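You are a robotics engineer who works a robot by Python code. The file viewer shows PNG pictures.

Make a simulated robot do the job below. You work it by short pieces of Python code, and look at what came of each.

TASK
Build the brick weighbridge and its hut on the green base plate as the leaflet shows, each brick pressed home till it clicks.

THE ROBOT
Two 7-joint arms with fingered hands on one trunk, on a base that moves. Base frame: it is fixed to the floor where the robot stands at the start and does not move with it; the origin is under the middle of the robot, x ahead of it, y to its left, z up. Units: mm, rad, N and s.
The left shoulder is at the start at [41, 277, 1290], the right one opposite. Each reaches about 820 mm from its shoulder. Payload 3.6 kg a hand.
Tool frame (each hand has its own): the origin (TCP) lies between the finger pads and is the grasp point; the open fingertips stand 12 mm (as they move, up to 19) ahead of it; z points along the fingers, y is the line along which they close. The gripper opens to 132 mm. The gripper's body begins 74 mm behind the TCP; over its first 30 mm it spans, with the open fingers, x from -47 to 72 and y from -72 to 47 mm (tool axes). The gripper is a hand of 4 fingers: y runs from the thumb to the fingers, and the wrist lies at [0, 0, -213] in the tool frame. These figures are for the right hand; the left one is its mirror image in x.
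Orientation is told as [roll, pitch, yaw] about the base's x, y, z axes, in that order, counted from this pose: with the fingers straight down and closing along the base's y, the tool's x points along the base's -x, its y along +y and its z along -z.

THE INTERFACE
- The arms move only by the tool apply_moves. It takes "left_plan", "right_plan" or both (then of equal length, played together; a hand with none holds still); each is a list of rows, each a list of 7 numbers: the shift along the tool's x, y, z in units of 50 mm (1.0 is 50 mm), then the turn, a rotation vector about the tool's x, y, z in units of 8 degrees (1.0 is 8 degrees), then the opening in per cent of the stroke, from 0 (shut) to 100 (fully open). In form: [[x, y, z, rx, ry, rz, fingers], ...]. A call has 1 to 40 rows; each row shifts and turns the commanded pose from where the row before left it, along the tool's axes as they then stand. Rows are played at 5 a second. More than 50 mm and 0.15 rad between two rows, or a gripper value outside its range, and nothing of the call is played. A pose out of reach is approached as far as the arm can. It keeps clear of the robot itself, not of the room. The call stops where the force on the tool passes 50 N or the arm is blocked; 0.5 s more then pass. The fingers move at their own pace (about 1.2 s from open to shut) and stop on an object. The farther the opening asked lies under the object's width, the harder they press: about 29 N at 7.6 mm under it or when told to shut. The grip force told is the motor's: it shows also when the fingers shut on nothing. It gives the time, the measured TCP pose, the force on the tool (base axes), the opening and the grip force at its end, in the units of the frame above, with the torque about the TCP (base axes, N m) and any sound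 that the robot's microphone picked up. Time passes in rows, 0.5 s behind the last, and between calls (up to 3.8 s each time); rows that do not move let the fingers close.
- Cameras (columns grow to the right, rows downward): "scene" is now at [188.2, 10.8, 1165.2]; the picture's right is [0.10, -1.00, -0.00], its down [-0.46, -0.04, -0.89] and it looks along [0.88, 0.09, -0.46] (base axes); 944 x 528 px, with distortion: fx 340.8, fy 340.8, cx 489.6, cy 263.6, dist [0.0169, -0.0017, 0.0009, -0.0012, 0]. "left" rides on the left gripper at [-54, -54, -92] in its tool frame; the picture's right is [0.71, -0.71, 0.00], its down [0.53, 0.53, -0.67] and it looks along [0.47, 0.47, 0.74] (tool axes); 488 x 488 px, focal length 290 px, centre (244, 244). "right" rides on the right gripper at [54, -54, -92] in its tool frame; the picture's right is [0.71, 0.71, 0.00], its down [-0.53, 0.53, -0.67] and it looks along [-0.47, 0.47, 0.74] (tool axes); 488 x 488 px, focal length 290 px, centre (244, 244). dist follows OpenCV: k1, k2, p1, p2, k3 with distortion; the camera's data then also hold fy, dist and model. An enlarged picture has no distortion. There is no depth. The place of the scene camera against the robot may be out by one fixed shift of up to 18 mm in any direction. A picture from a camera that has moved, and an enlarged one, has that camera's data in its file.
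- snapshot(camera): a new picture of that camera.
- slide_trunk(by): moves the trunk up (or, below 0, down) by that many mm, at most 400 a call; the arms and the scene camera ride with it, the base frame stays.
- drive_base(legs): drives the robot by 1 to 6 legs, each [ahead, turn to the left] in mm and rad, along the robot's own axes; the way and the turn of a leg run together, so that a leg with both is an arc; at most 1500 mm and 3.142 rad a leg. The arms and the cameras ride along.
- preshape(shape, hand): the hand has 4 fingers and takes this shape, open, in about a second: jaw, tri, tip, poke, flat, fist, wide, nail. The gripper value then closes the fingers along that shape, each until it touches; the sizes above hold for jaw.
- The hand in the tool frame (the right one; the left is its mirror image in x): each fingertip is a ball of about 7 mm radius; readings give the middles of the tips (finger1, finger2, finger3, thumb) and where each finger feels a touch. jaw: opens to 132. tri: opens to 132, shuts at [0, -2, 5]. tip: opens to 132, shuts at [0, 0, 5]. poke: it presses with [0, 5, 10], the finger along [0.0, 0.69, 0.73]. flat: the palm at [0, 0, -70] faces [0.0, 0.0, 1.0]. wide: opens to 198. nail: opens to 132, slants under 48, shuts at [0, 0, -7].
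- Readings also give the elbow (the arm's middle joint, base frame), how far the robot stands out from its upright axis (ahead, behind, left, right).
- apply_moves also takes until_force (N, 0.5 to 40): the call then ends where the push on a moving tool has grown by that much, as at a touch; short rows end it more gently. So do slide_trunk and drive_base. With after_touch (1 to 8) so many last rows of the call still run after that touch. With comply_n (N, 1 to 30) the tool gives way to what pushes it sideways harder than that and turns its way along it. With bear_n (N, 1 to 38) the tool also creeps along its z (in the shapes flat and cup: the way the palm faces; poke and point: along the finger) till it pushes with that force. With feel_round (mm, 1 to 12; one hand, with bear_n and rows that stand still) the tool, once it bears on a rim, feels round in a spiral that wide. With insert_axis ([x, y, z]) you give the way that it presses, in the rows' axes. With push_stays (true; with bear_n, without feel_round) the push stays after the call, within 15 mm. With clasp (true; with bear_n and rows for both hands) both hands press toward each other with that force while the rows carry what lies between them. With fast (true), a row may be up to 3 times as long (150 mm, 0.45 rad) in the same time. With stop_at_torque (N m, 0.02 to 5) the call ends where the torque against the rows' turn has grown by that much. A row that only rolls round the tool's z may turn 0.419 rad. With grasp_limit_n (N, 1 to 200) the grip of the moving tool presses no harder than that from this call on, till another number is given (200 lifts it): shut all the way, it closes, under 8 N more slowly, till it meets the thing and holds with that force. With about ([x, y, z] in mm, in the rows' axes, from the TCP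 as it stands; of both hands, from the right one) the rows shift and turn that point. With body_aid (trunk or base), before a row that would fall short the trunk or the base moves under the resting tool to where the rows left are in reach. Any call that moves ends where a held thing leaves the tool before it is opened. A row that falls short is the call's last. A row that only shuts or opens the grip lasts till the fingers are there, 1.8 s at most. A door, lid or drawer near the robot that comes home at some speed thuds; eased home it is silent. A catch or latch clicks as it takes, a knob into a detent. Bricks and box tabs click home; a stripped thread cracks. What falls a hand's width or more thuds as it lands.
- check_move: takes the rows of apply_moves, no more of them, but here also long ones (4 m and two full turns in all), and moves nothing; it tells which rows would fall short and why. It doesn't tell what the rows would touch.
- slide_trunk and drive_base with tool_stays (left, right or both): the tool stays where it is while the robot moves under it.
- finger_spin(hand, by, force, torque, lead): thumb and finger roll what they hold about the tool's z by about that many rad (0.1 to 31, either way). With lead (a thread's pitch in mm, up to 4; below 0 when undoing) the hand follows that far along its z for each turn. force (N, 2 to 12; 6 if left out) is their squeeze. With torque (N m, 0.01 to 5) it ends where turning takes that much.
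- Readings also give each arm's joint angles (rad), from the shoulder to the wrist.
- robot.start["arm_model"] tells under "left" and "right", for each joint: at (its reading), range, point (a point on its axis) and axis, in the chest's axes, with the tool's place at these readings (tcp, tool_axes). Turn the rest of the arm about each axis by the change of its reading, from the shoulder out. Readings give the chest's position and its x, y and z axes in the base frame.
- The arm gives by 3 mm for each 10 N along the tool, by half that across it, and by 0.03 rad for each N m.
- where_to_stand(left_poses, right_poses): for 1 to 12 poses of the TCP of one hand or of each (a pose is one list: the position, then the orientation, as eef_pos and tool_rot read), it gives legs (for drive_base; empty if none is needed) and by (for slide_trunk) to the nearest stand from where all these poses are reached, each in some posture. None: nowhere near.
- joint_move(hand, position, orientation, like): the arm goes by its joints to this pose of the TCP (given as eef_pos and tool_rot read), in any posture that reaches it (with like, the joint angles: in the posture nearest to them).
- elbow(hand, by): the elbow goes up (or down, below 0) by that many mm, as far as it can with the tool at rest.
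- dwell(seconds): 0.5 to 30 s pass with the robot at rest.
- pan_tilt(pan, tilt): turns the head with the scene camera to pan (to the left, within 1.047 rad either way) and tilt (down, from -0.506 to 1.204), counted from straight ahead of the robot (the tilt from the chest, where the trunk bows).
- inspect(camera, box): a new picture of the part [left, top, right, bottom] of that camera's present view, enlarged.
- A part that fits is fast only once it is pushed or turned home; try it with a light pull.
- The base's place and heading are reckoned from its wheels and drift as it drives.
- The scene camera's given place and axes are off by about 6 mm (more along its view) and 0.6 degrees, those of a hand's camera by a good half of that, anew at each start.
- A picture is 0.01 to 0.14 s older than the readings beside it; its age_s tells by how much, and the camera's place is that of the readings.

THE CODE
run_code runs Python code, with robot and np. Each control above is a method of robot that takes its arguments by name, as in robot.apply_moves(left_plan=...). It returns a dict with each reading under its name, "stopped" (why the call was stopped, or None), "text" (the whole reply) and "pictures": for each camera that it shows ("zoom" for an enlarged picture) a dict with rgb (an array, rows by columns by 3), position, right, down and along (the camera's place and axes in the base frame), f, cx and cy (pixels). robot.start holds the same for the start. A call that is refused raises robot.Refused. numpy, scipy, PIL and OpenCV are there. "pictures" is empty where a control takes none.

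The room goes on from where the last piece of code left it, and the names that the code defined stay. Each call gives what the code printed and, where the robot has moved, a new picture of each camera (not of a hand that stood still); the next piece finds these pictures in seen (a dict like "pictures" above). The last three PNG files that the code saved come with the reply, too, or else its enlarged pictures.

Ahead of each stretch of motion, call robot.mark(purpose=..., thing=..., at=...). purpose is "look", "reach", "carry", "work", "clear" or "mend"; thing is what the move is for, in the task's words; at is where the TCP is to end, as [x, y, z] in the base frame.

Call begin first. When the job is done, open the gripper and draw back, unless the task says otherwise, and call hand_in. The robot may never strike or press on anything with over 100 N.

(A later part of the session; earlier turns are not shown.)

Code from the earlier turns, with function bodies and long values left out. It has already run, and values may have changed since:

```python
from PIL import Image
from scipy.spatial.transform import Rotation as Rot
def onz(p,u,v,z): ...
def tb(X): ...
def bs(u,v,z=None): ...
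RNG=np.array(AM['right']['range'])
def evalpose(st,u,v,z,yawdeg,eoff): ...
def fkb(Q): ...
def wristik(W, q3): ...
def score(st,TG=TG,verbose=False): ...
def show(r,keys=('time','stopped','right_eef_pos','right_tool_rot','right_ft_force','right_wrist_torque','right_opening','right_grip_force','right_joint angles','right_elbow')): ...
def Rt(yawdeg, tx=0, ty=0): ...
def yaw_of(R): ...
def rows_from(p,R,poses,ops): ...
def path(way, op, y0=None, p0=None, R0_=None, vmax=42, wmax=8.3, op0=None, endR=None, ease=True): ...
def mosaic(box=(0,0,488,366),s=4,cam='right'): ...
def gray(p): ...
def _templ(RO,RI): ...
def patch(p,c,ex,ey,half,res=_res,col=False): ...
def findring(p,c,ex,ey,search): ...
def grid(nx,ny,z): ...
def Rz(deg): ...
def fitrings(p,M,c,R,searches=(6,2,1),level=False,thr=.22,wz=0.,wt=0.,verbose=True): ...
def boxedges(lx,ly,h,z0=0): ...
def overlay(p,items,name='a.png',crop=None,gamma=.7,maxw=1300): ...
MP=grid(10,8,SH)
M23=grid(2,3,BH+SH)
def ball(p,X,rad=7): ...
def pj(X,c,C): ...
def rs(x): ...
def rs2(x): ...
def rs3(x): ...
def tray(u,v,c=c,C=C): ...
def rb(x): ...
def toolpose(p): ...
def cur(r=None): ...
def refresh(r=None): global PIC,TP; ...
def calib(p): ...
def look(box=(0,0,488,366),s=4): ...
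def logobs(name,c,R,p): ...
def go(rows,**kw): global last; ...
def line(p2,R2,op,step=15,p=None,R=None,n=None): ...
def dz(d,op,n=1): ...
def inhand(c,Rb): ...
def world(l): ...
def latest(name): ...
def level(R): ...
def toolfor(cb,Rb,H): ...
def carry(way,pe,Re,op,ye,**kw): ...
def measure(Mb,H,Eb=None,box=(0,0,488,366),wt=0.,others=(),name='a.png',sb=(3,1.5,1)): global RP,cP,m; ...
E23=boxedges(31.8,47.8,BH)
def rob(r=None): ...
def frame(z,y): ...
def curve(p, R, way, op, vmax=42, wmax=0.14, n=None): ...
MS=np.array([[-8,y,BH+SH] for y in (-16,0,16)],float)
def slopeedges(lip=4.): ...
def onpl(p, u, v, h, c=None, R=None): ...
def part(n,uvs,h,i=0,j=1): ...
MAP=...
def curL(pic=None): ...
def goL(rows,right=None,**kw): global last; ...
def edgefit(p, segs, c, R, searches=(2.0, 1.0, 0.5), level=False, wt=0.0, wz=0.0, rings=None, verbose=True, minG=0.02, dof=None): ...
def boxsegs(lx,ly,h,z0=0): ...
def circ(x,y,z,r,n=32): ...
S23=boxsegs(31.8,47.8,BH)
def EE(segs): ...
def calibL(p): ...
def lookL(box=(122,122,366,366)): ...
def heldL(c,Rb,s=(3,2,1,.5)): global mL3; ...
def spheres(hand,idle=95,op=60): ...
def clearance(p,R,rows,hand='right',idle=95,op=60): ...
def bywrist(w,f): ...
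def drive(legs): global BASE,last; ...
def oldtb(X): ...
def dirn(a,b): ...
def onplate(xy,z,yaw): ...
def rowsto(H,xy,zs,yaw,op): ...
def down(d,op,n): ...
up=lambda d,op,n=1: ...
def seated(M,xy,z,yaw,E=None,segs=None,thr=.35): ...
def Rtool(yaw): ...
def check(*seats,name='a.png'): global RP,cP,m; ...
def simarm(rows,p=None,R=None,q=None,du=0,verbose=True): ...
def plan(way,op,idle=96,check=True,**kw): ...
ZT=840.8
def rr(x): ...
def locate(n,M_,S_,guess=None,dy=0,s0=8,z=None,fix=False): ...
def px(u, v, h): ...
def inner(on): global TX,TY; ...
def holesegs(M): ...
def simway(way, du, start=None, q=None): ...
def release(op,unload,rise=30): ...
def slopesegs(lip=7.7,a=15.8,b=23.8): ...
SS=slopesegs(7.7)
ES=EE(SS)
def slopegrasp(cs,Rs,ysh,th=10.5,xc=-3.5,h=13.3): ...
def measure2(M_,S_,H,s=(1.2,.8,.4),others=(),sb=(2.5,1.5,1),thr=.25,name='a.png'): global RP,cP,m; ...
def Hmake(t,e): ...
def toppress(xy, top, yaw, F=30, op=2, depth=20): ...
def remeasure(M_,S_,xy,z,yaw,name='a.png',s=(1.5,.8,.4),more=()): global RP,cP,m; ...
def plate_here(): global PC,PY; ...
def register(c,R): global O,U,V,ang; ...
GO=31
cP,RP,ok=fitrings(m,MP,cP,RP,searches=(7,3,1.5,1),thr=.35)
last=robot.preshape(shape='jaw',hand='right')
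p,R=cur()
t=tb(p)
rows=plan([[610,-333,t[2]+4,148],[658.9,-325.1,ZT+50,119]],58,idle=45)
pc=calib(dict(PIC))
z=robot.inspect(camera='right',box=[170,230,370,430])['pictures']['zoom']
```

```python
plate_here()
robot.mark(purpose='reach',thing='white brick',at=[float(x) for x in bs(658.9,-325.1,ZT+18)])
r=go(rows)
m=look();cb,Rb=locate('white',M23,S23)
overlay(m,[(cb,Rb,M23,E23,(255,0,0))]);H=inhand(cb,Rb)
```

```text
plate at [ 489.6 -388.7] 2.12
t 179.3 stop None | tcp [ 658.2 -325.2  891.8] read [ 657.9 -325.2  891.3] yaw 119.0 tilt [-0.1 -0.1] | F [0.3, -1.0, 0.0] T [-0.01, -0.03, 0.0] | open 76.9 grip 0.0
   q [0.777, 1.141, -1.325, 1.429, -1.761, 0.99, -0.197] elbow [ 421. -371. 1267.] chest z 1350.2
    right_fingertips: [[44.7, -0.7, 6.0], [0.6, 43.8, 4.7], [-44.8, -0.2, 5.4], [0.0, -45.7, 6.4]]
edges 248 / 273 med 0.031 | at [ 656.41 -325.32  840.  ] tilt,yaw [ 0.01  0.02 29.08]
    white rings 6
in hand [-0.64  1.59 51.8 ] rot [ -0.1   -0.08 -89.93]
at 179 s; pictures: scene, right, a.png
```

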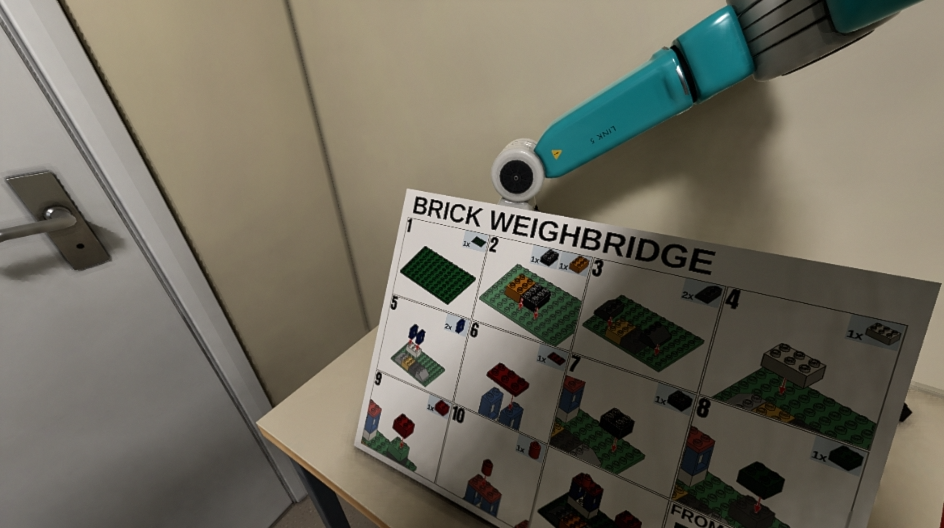

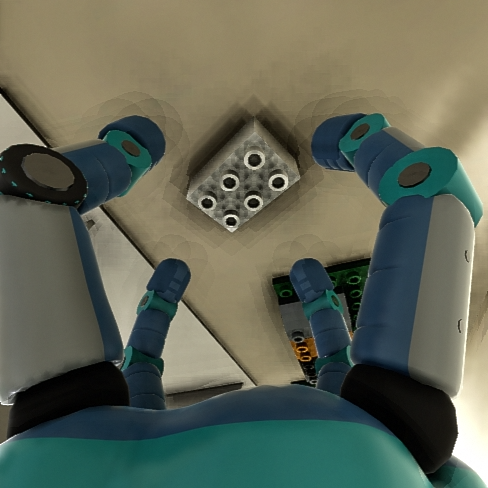

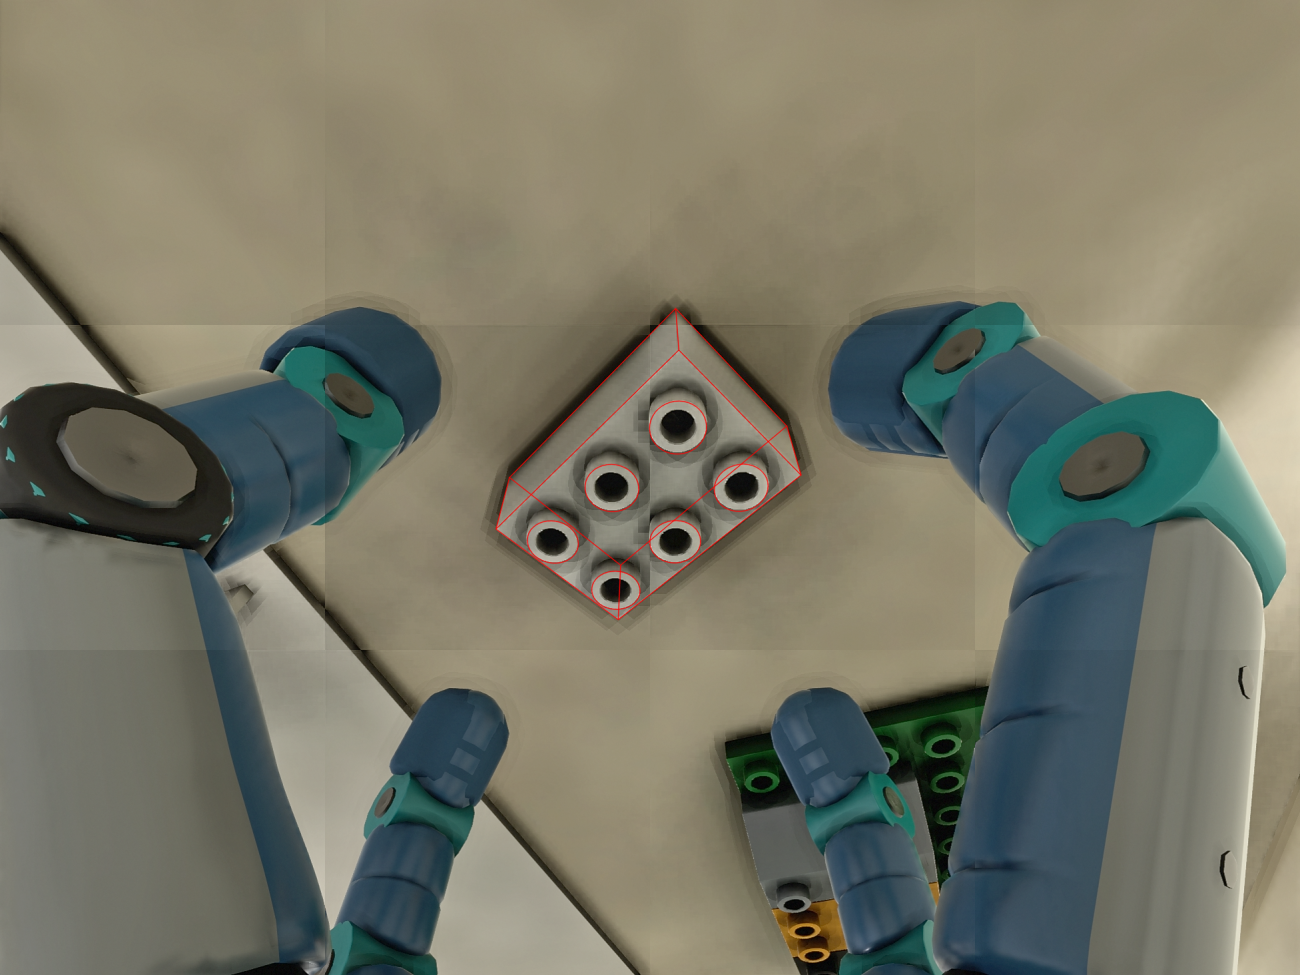

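```python
Hh=Hmake((0,0,18.0),(0,0,-90))
pe,Re=toolfor(cb,level(Rb),Hh)
GO=17
rows=line(pe,Re,48,n=3)+[[0,0,0,0,0,0,48]]+[[0,0,0,0,0,0,GO]]*2
r=go(rows,grasp_limit_n=12)
m=look();p,R=cur();cb,Rb,ok=fitrings(m,M23,p+R@Hh[0],R@Hh[1],searches=(4,1.5,1));Hh=inhand(cb,Rb)
overlay(m,[(cb,Rb,M23,E23,(255,0,0))])
```

```text
t 181.6 stop None | tcp [ 656.  -326.7  858.3] read [ 655.3 -324.7  856.4] yaw 119.1 tilt [-0.2  0.4] | F [0.1, -0.3, -0.4] T [-0.03, 0.01, 0.0] | open 40.0 grip 12.3
   q [0.74, 1.073, -1.339, 1.335, -1.785, 0.935, -0.222] elbow [ 428. -359. 1249.] chest z 1350.2
    right_mean force: [0.12, 0.2, 0.04]
    right_fingertips: [[27.8, 0.3, 4.9], [0.1, 19.1, 2.3], [-27.1, 0.1, 4.6], [-0.2, -22.1, 2.9]]
    right_touch: [[24.5, -0.1, 5.0], [-0.5, 13.8, 2.1], [-23.8, 0.2, 4.6], [-0.1, -17.2, 3.5]]
rings 6 / 6 med err 0.018 max 0.03 score 0.6 | at [ 657.05 -325.98  841.97] tilt,yaw [ 0.02 -0.19 29.05]
in hand [-0.18 -1.34 16.36] rot [  0.41  -0.41 -90.01]
at 182 s; pictures: scene, right, a.png
```

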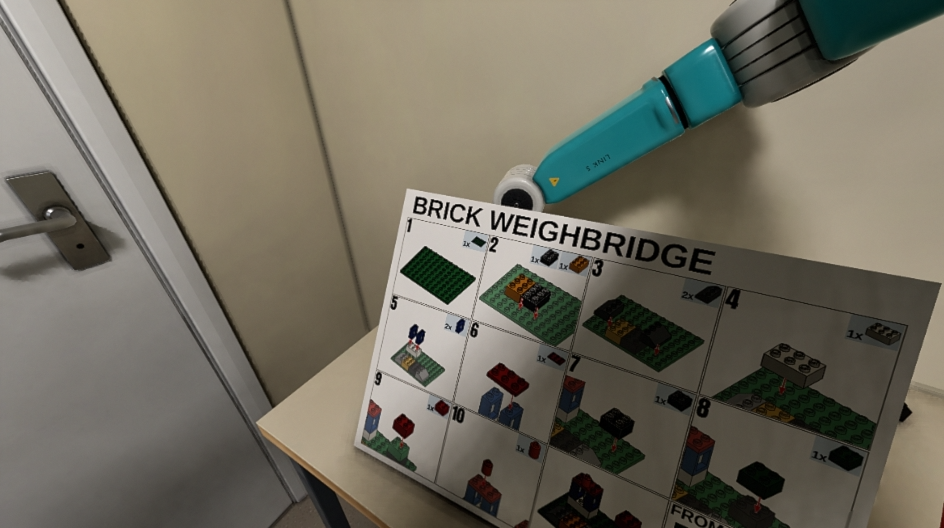

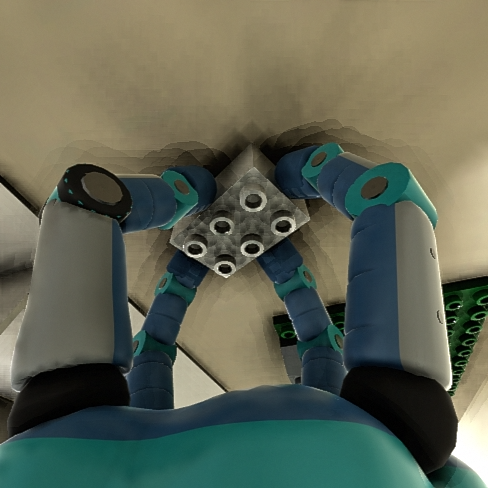

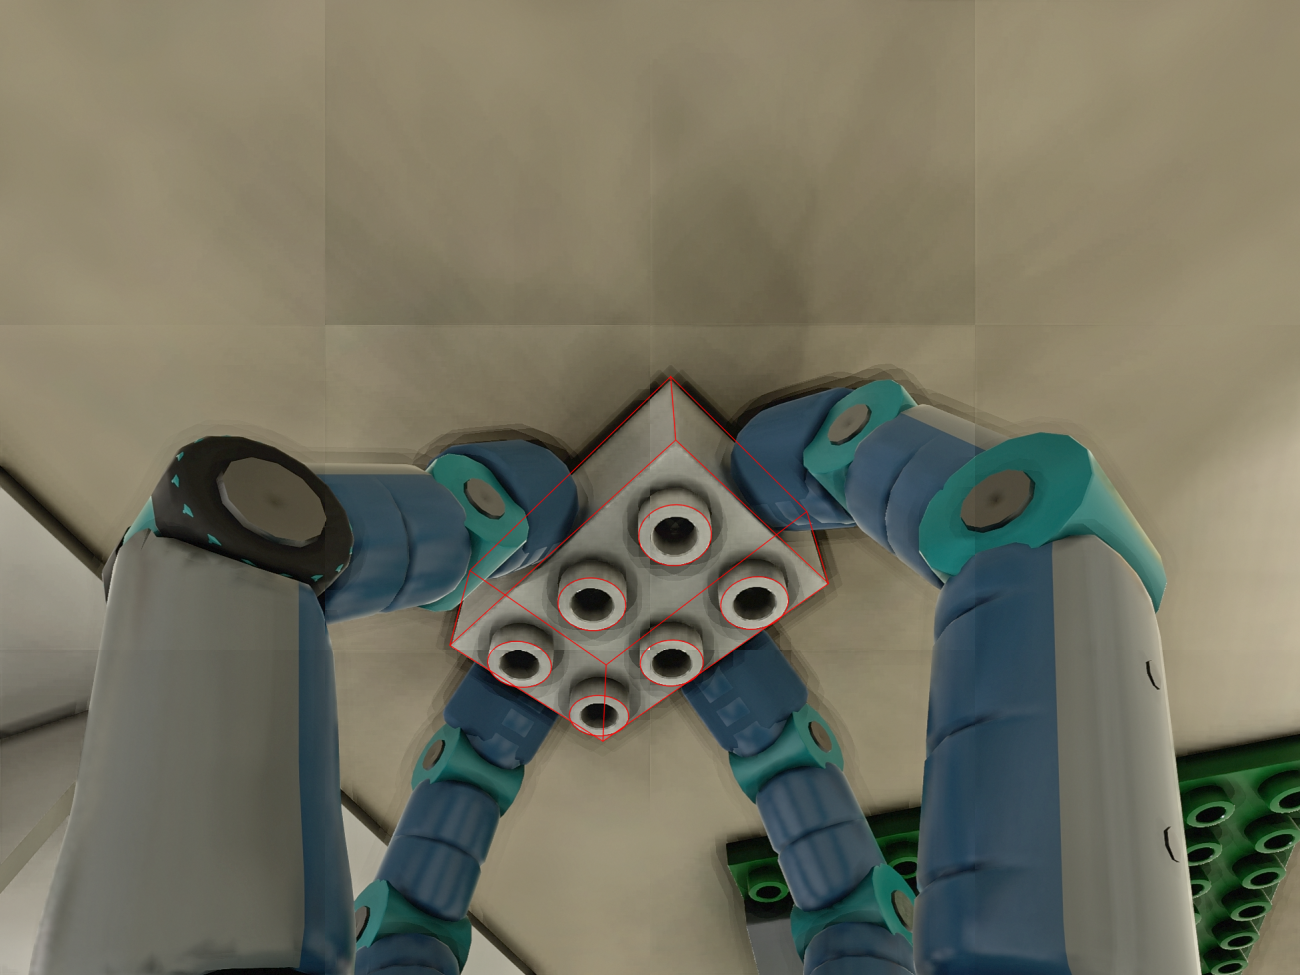

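```python
pe,Re=toolfor(*onplate((40,-32),13,90),Hh);e=tb(pe);t=tb(cur()[0]);ye=(yaw_of(Re)+90)%360-90
rows=plan([[t[0],t[1],t[2]+16,119],[t[0]-18,t[1]-16,t[2]+38,127],[570,-405,897,165],[e[0]+5,e[1],e[2]+12,ye-2],[e[0],e[1],e[2],ye]],GO,idle=30,endR=Re)
robot.mark(purpose='carry',thing='white brick',at=[float(x) for x in toolfor(*onplate((40,-32),0,90),Hh)[0]])
r=go(rows)
cb,Rb,Hh=measure(M23,Hh,E23)
```

```text
10 rows; clear of leaflet 82 (row 0 ) of wall 9 (row 9 )
sim: err 0.0 arm-leaflet 82 elbow-wall 27 min|q6| 0.72 margin 0.99 end q [ 0.56  1.42 -1.38  1.5  -1.64  0.72 -1.54] elbow [ 338. -401. 1305.]
every row is in reach
t 184.3 stop None | tcp [ 531.1 -419.7  874.8] read [ 531.4 -421.6  874.1] yaw 182.2 tilt [-0.3  0.6] | F [-0.5, 0.0, -0.4] T [0.04, 0.02, 0.01] | open 40.0 grip 12.7
   q [0.543, 1.419, -1.358, 1.504, -1.639, 0.717, -1.55] elbow [ 336. -402. 1304.] chest z 1350.2
    right_fingertips: [[27.8, 0.3, 4.9], [0.1, 19.1, 2.3], [-27.1, 0.1, 4.6], [-0.2, -22.1, 2.9]]
    right_touch: [[24.1, -0.5, 5.0], [0.0, 14.2, 2.1], [-23.5, 0.2, 5.5], [-0.4, -17.0, 3.3]]
rings 13 / 80 med err 0.076 max 0.18 score 0.58 | at [ 489.29 -388.44  848.13] tilt,yaw [0.57 0.21 2.19]
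rings 6 / 6 med err 0.025 max 0.05 score 0.6 | at [ 531.05 -418.51  858.4 ] tilt,yaw [-0.19  0.06 92.28]
in hand [-0.18 -1.26 16.36] rot [  0.45  -0.21 -89.94]
on plate [ 40.54 -31.53  10.74] rot [-0.4   0.63 90.09]
at 184 s; pictures: scene, right, a.png
```

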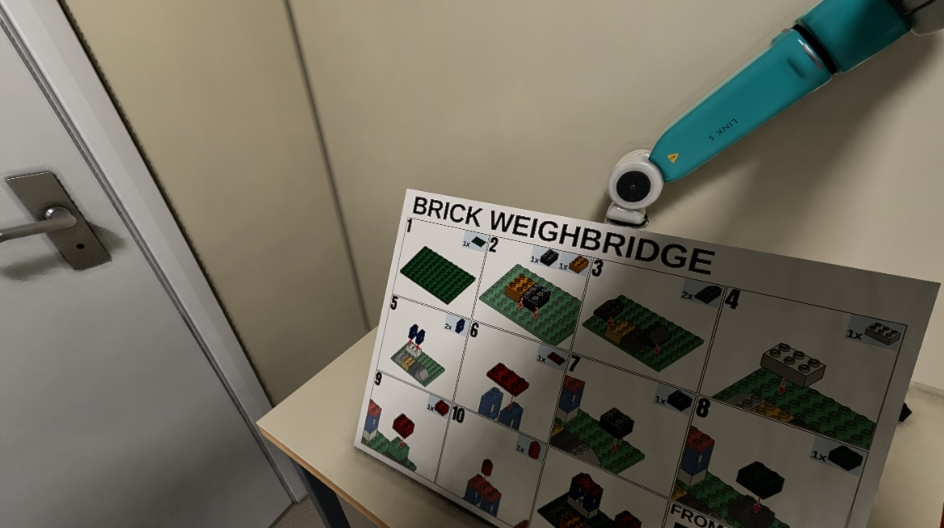

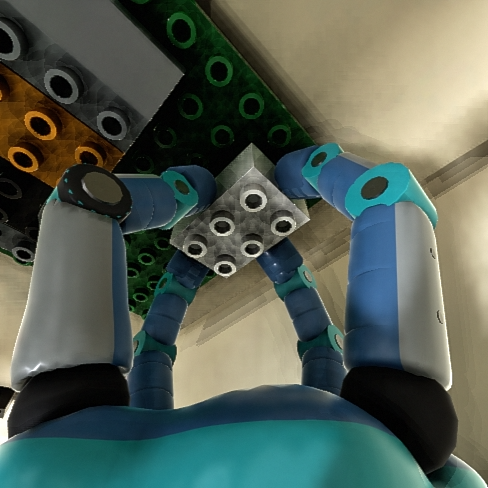

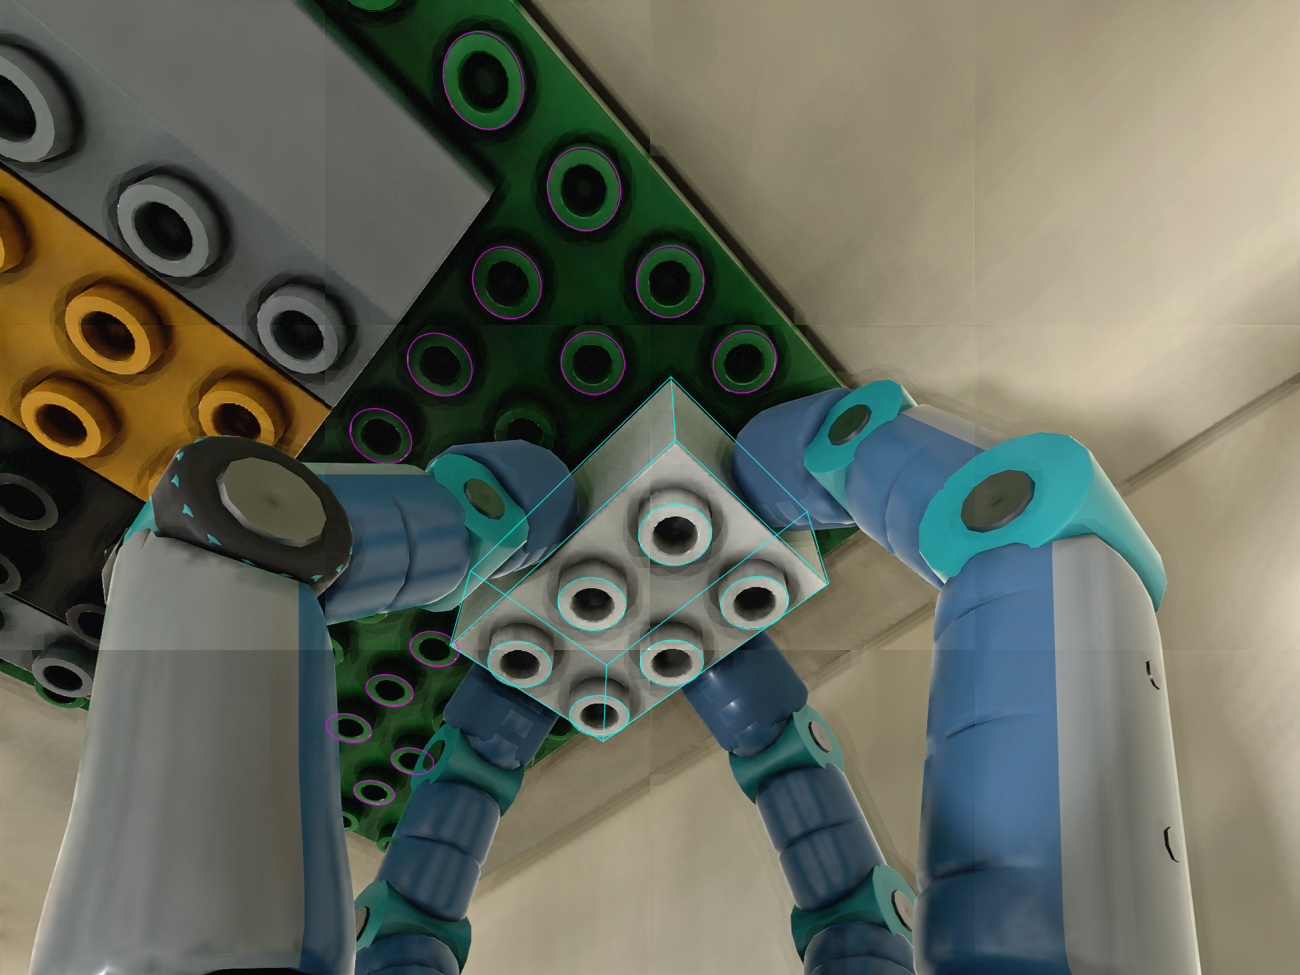

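```python
MP0=grid(10,8,4.5) if len(MP)==80 else MP0
assert np.allclose(np.sort(MP0,0),np.sort(MP,0))
def addpart(M,xy,z,yaw,lx,ly):
    # studs of a seated part join the plate model; those under it leave it
    global MP
    keep=~((np.abs(MP[:,0]-xy[0])<lx/2)&(np.abs(MP[:,1]-xy[1])<ly/2))
    MP=np.vstack([MP[keep],M@Rot.from_euler('z',yaw,degrees=True).as_matrix().T+[xy[0],xy[1],z]])
addpart(M23,(16,40),0,0,32,48);addpart(MS,(48,40),0,0,32,48);addpart(MS,(-48,40),0,180,32,48)
MP=MP[~((np.abs(MP[:,0]+16)<16)&(np.abs(MP[:,1]-40)<24))]
print(len(MP))
cb,Rb,Hh=measure(M23,Hh,E23)
```

```text
68
rings 19 / 68 med err 0.086 max 0.25 score 0.58 | at [ 489.26 -388.52  847.88] tilt,yaw [0.09 0.05 2.22]
rings 6 / 6 med err 0.024 max 0.05 score 0.59 | at [ 531.05 -418.5   858.41] tilt,yaw [-0.19  0.05 92.28]
in hand [-0.17 -1.27 16.35] rot [  0.45  -0.22 -89.94]
on plate [ 40.59 -31.57  10.62] rot [-0.24  0.15 90.06]
at 184 s; pictures: a.png
```

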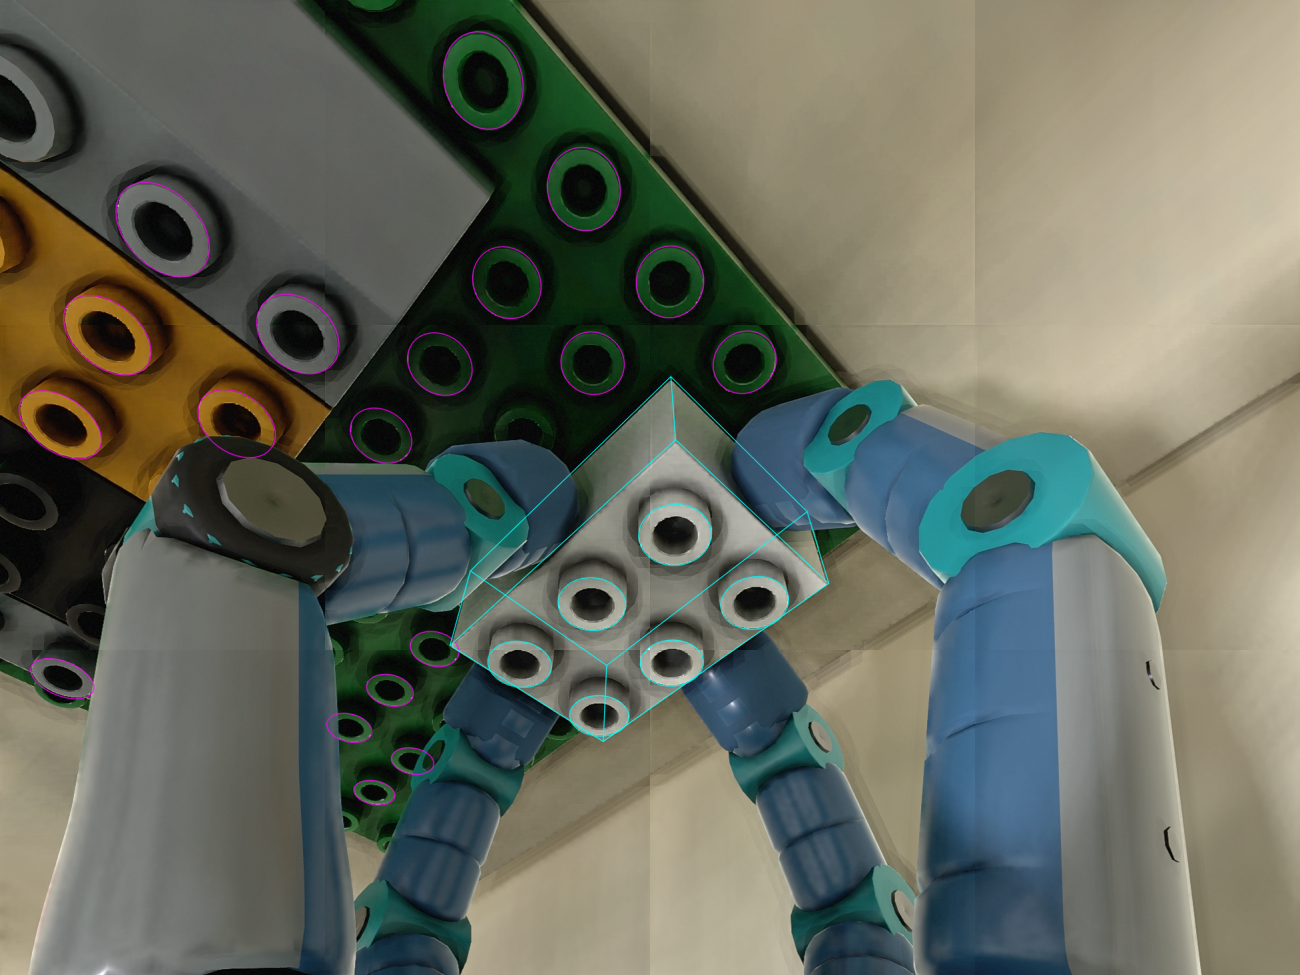

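```python
r=go(rowsto(Hh,(40,-32),[8.5,7,6,5,4,3,2,1,0,-1],90,GO),until_force=4)
cb,Rb,Hh=measure(M23,Hh,E23)
```

```text
t 186.6 stop stopped in row 9 (right hand): the force on the tool changed by as much as was asked; the commanded pose now lies on the row's line, as far along as the tool got | tcp [ 531.4 -420.1  867.1] read [ 529.  -420.5  865.4] yaw 182.0 tilt [-0.3  0.6] | F [-1.3, -0.1, 2.3] T [-0.03, 0.05, 0.03] | open 40.5 grip 11.9
   q [0.538, 1.396, -1.36, 1.477, -1.639, 0.71, -1.557] elbow [ 338. -400. 1297.] chest z 1349.4
    right_fingertips: [[27.6, -0.7, 4.2], [-0.6, 19.1, 3.1], [-27.7, 0.2, 5.1], [-0.2, -22.1, 2.9]]
    right_touch: [[23.9, 0.6, 4.0], [-0.2, 13.7, 2.9], [-23.8, 0.3, 4.1], [-0.5, -17.3, 3.5]]
    stopped in row 9 (right hand): the force on the tool changed by as much as was asked; the commanded pose now lies on the row's line, as far along as the tool got
rings 18 / 68 med err 0.088 max 0.2 score 0.56 | at [ 490.09 -388.4   847.8 ] tilt,yaw [0.1  0.01 2.22]
rings 6 / 6 med err 0.012 max 0.03 score 0.61 | at [ 531.23 -418.87  851.05] tilt,yaw [-0.37 -0.33 92.17]
in hand [-0.28 -1.28 16.03] rot [  0.24  -0.6  -89.87]
on plate [ 39.92 -32.04   3.31] rot [-0.39 -0.23 89.95]
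at 187 s; pictures: scene, right, a.png
```

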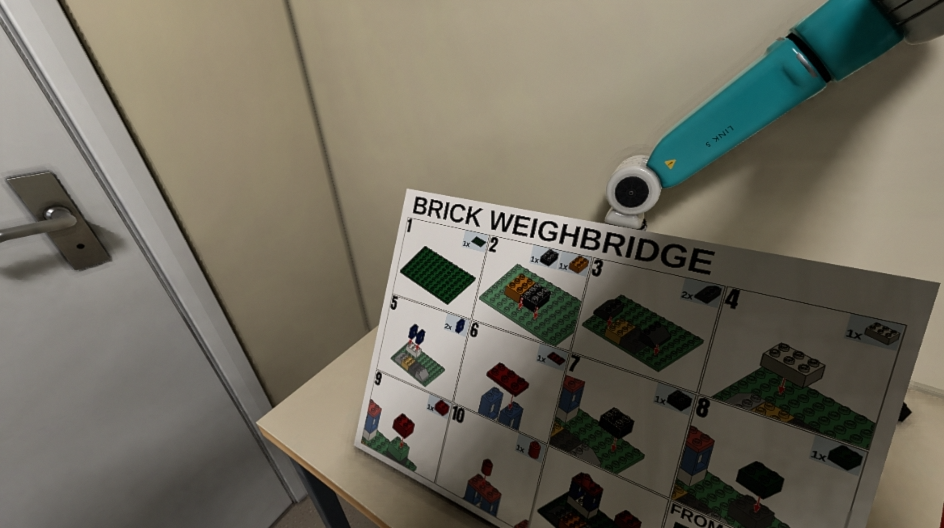

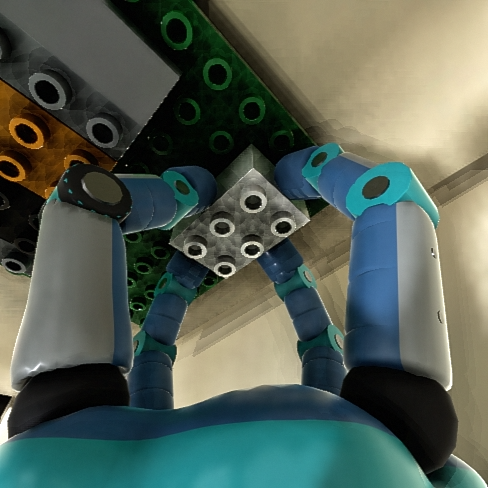

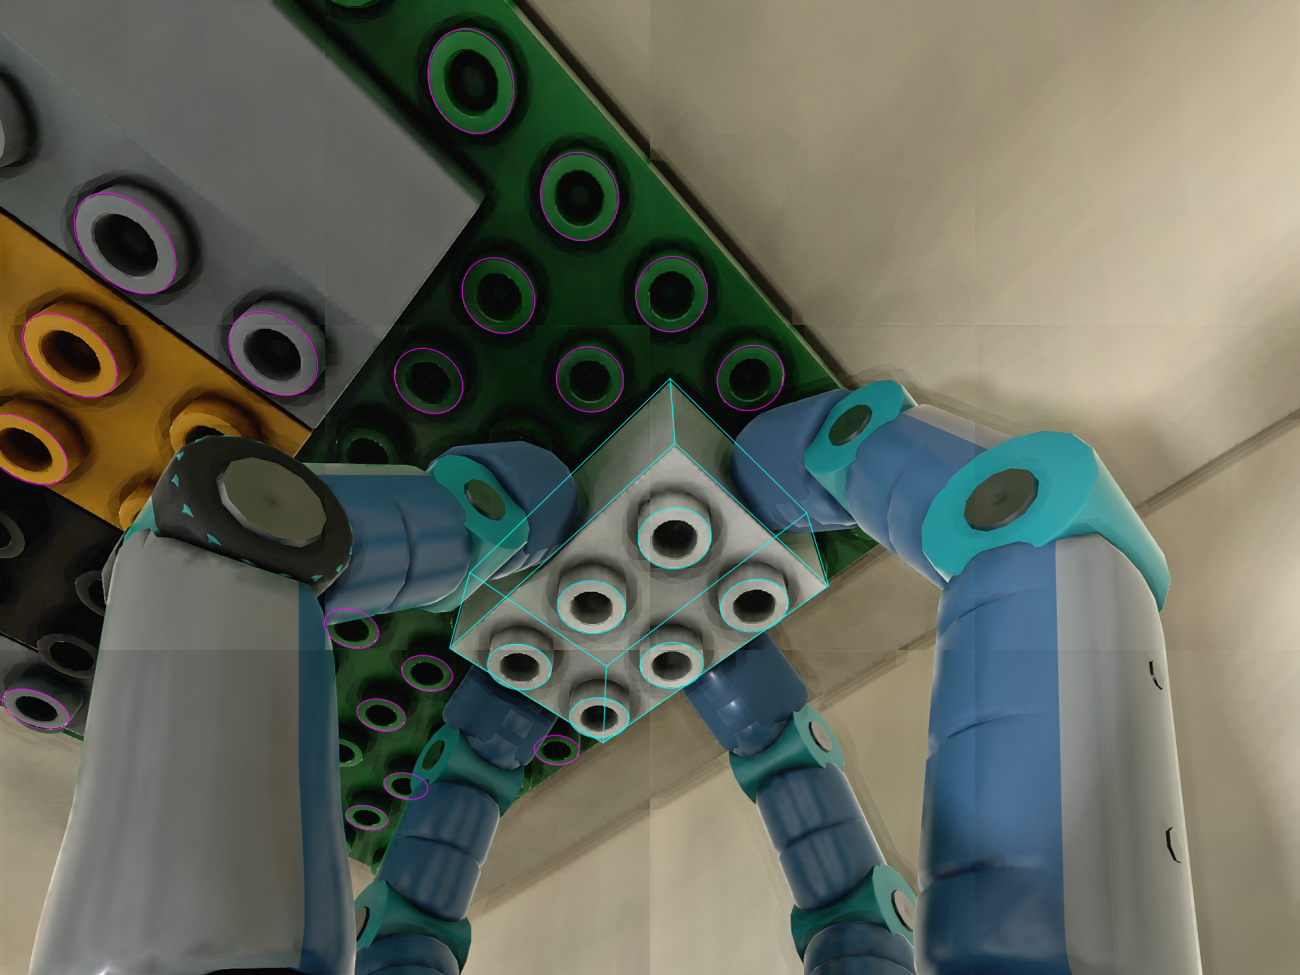

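```python
robot.mark(purpose='work',thing='white brick (press home)',at=[float(x) for x in toolfor(*onplate((40,-32),0,90),Hh)[0]])
r=go(down(14,GO-4,12),until_force=26,grasp_limit_n=22)
cb,Rb,Hh=measure(M23,Hh,E23)
```

```text
t 189.4 stop None | tcp [ 531.7 -421.   860. ] read [ 531.1 -420.3  861.9] yaw 182.0 tilt [-0.5  0.7] | F [-3.6, 0.8, 21.2] T [-0.02, 0.1, -0.01] | open 41.6 grip 21.9
   q [0.532, 1.379, -1.358, 1.452, -1.639, 0.703, -1.564] elbow [ 337. -400. 1291.] chest z 1350.8
    right_fingertips: [[27.0, 0.2, 3.7], [-0.4, 18.0, 1.3], [-27.4, -0.3, 3.7], [0.1, -21.5, 2.5]]
    right_touch: [[24.2, -0.3, 4.5], [-0.1, 13.8, 2.0], [-23.8, 0.1, 5.6], [0.2, -17.1, 1.8]]
    heard: click
rings 17 / 68 med err 0.089 max 0.3 score 0.55 | at [ 490.27 -389.31  845.77] tilt,yaw [0.17 0.18 2.26]
rings 6 / 6 med err 0.013 max 0.03 score 0.61 | at [ 531.45 -419.78  845.67] tilt,yaw [-0.01  0.08 92.22]
in hand [-0.39 -1.3  14.28] rot [  0.71  -0.38 -89.78]
on plate [ 39.95 -32.07   0.11] rot [-0.18  0.24 89.96]
at 189 s; pictures: scene, right, left, a.png
```

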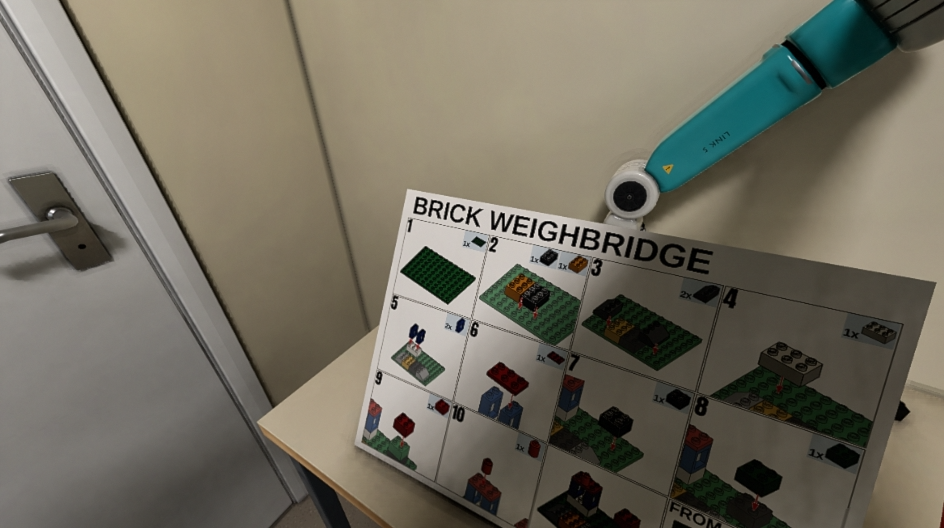

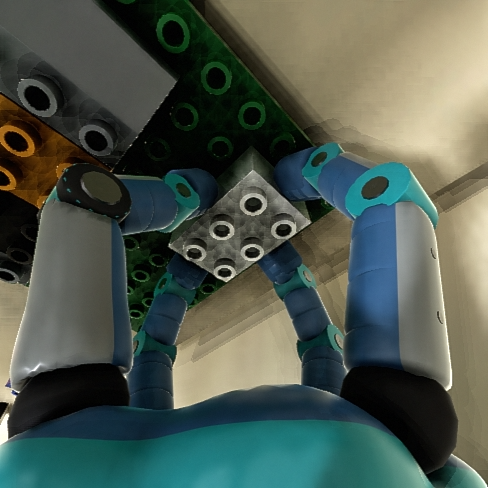

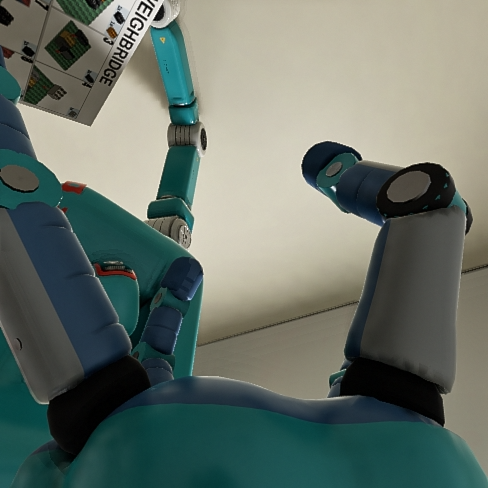

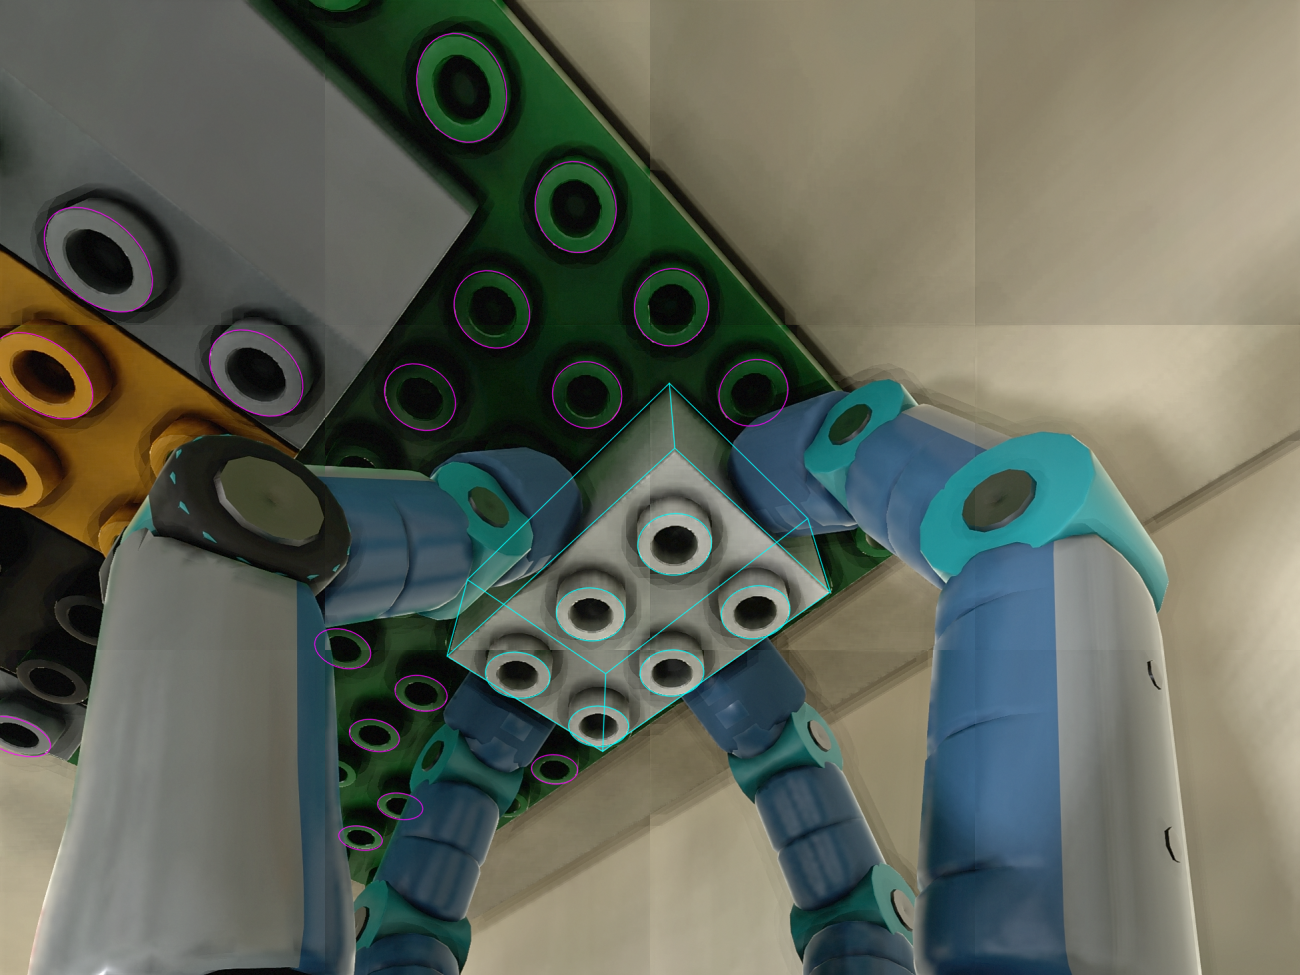

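```python
robot.mark(purpose='clear',thing='white brick',at=[float(x) for x in cur()[0]+[0,0,50]])
GO=13
r=release(42,8.5,rise=42)
addpart(M23,(40,-32),0,90,48,32)
check((M23,(40,-32),0,90,E23));plate_here()
print(last['right joints allow a turn about the tool\'s z of'],RNG.tolist())
```

```text
t 191.8 stop None | tcp [ 531.1 -420.7  902.3] read [ 530.3 -419.9  901.5] yaw 182.0 tilt [-0.1  0.5] | F [0.6, 0.1, 0.1] T [0.02, -0.02, 0.0] | open 56.1 grip 0.2
   q [0.559, 1.491, -1.335, 1.583, -1.63, 0.754, -1.534] elbow [ 327. -404. 1324.] chest z 1349.9
    right_fingertips: [[34.6, -0.4, 4.8], [0.0, 34.4, 5.1], [-34.7, 0.2, 4.8], [-0.3, -34.1, 5.3]]
no rings [0.1  0.2  0.15 0.15 0.08 0.15 0.1  0.   0.15 0.17 0.16 0.2  0.19 0.   0.19 0.18 0.   0.21 0.12 0.16 0.19 0.21 0.15 0.14 0.15 0.15 0.13 0.2  0.14 0.18 0.18
 0.1  0.15 0.11 0.08 0.17 0.   0.13 0.   0.14 0.16 0.   0.   0.15 0.16 0.   0.   0.13 0.   0.   0.17 0.15 0.14 0.11 0.   0.14 0.   0.16 0.14 0.   0.16 0.09
 0.16 0.16 0.   0.17 0.16 0.2 ]
no rings [0.13 0.   0.14 0.   0.   0.  ]
  seat (40, -32) rings 0 off [-0.  0.  0.] rot [0. 0. 0.]
  tcp on plate [ 39.4 -32.8  56.8]
plate at [ 490.3 -389.3] 2.26
[4.538, -1.396] [[-1.15192, 2.96706], [-0.40143, 2.56563], [-2.56563, 2.56563], [0.03491, 2.51327], [-2.86234, 2.86234], [-2.00713, 2.00713], [-3.0, 3.0]]
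at 192 s; pictures: scene, right, left, a.png
```

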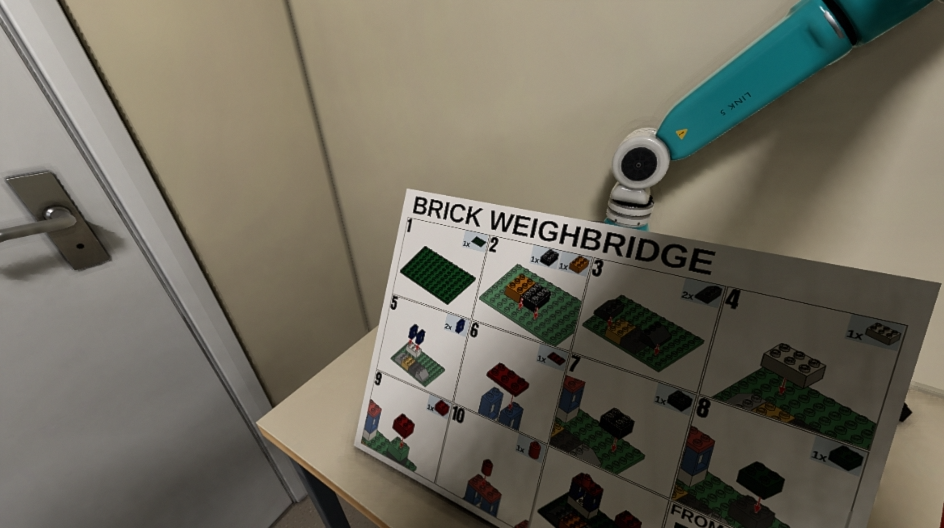

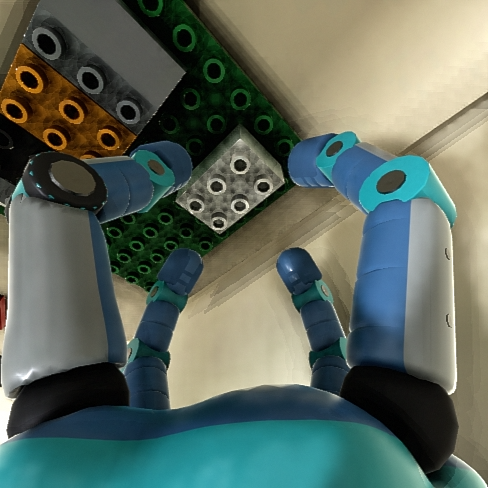

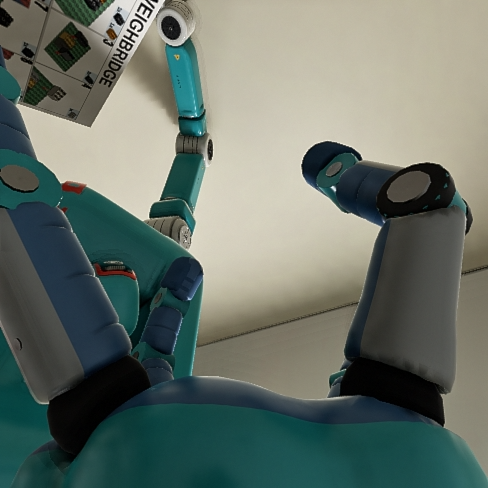

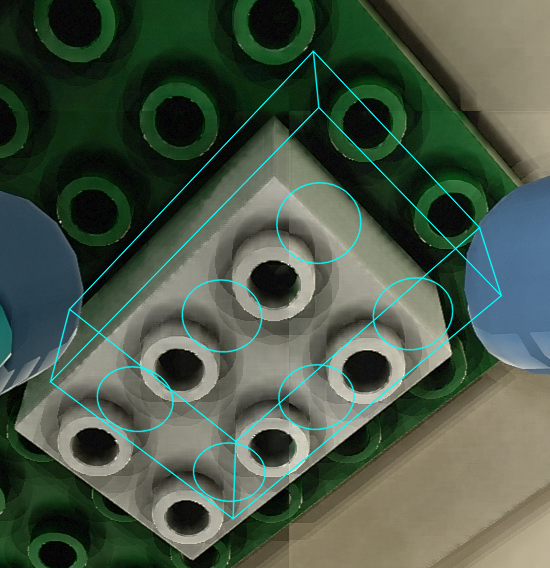

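```python
def refind(rad=14):
    global cP,RP,m
    best=None
    for dx in np.arange(-rad,rad+1,7):
        for dy in np.arange(-rad,rad+1,7):
            c=cP+RP@[dx,dy,0]
            s=np.sum([max(0,findring(m,c+RP@q,RP[:,0],RP[:,1],4)[1]-.25) for q in MP[MP[:,2]>10]])
            if best is None or s>best[0]: best=(s,c,dx,dy)
    print(best[0],best[2:]);cP,RP,ok=fitrings(m,MP,best[1],RP,searches=(5,3,1.5,1),thr=.35)
refind()
check((M23,(40,-32),0,90,E23),(M23,(16,40),0,0,E23),(MS,(48,40),0,0,ES,SS));plate_here()
```

```text
6.037404298782349 (np.int64(-7), np.int64(0))
rings 36 / 68 med err 0.041 max 0.13 score 0.62 | at [ 482.57 -389.52  847.26] tilt,yaw [0.12 0.09 1.19]
rings 35 / 68 med err 0.04 max 0.12 score 0.62 | at [ 482.57 -389.52  847.26] tilt,yaw [0.11 0.09 1.2 ]
  seat (40, -32) rings 6 off [0.07 0.07 0.15] rot [-0.05 -0.02 -0.12]
  seat (16, 40) rings 5 off [-0.05 -0.05 -0.01] rot [-0.13  0.08  0.08]
  seat (48, 40) rings 3 off [-0.34 -0.01 -0.03] rot [ 0.11  0.94 -0.06]
  tcp on plate [ 47.8 -32.1  55.2]
plate at [ 482.6 -389.5] 1.2
at 192 s; pictures: a.png
```

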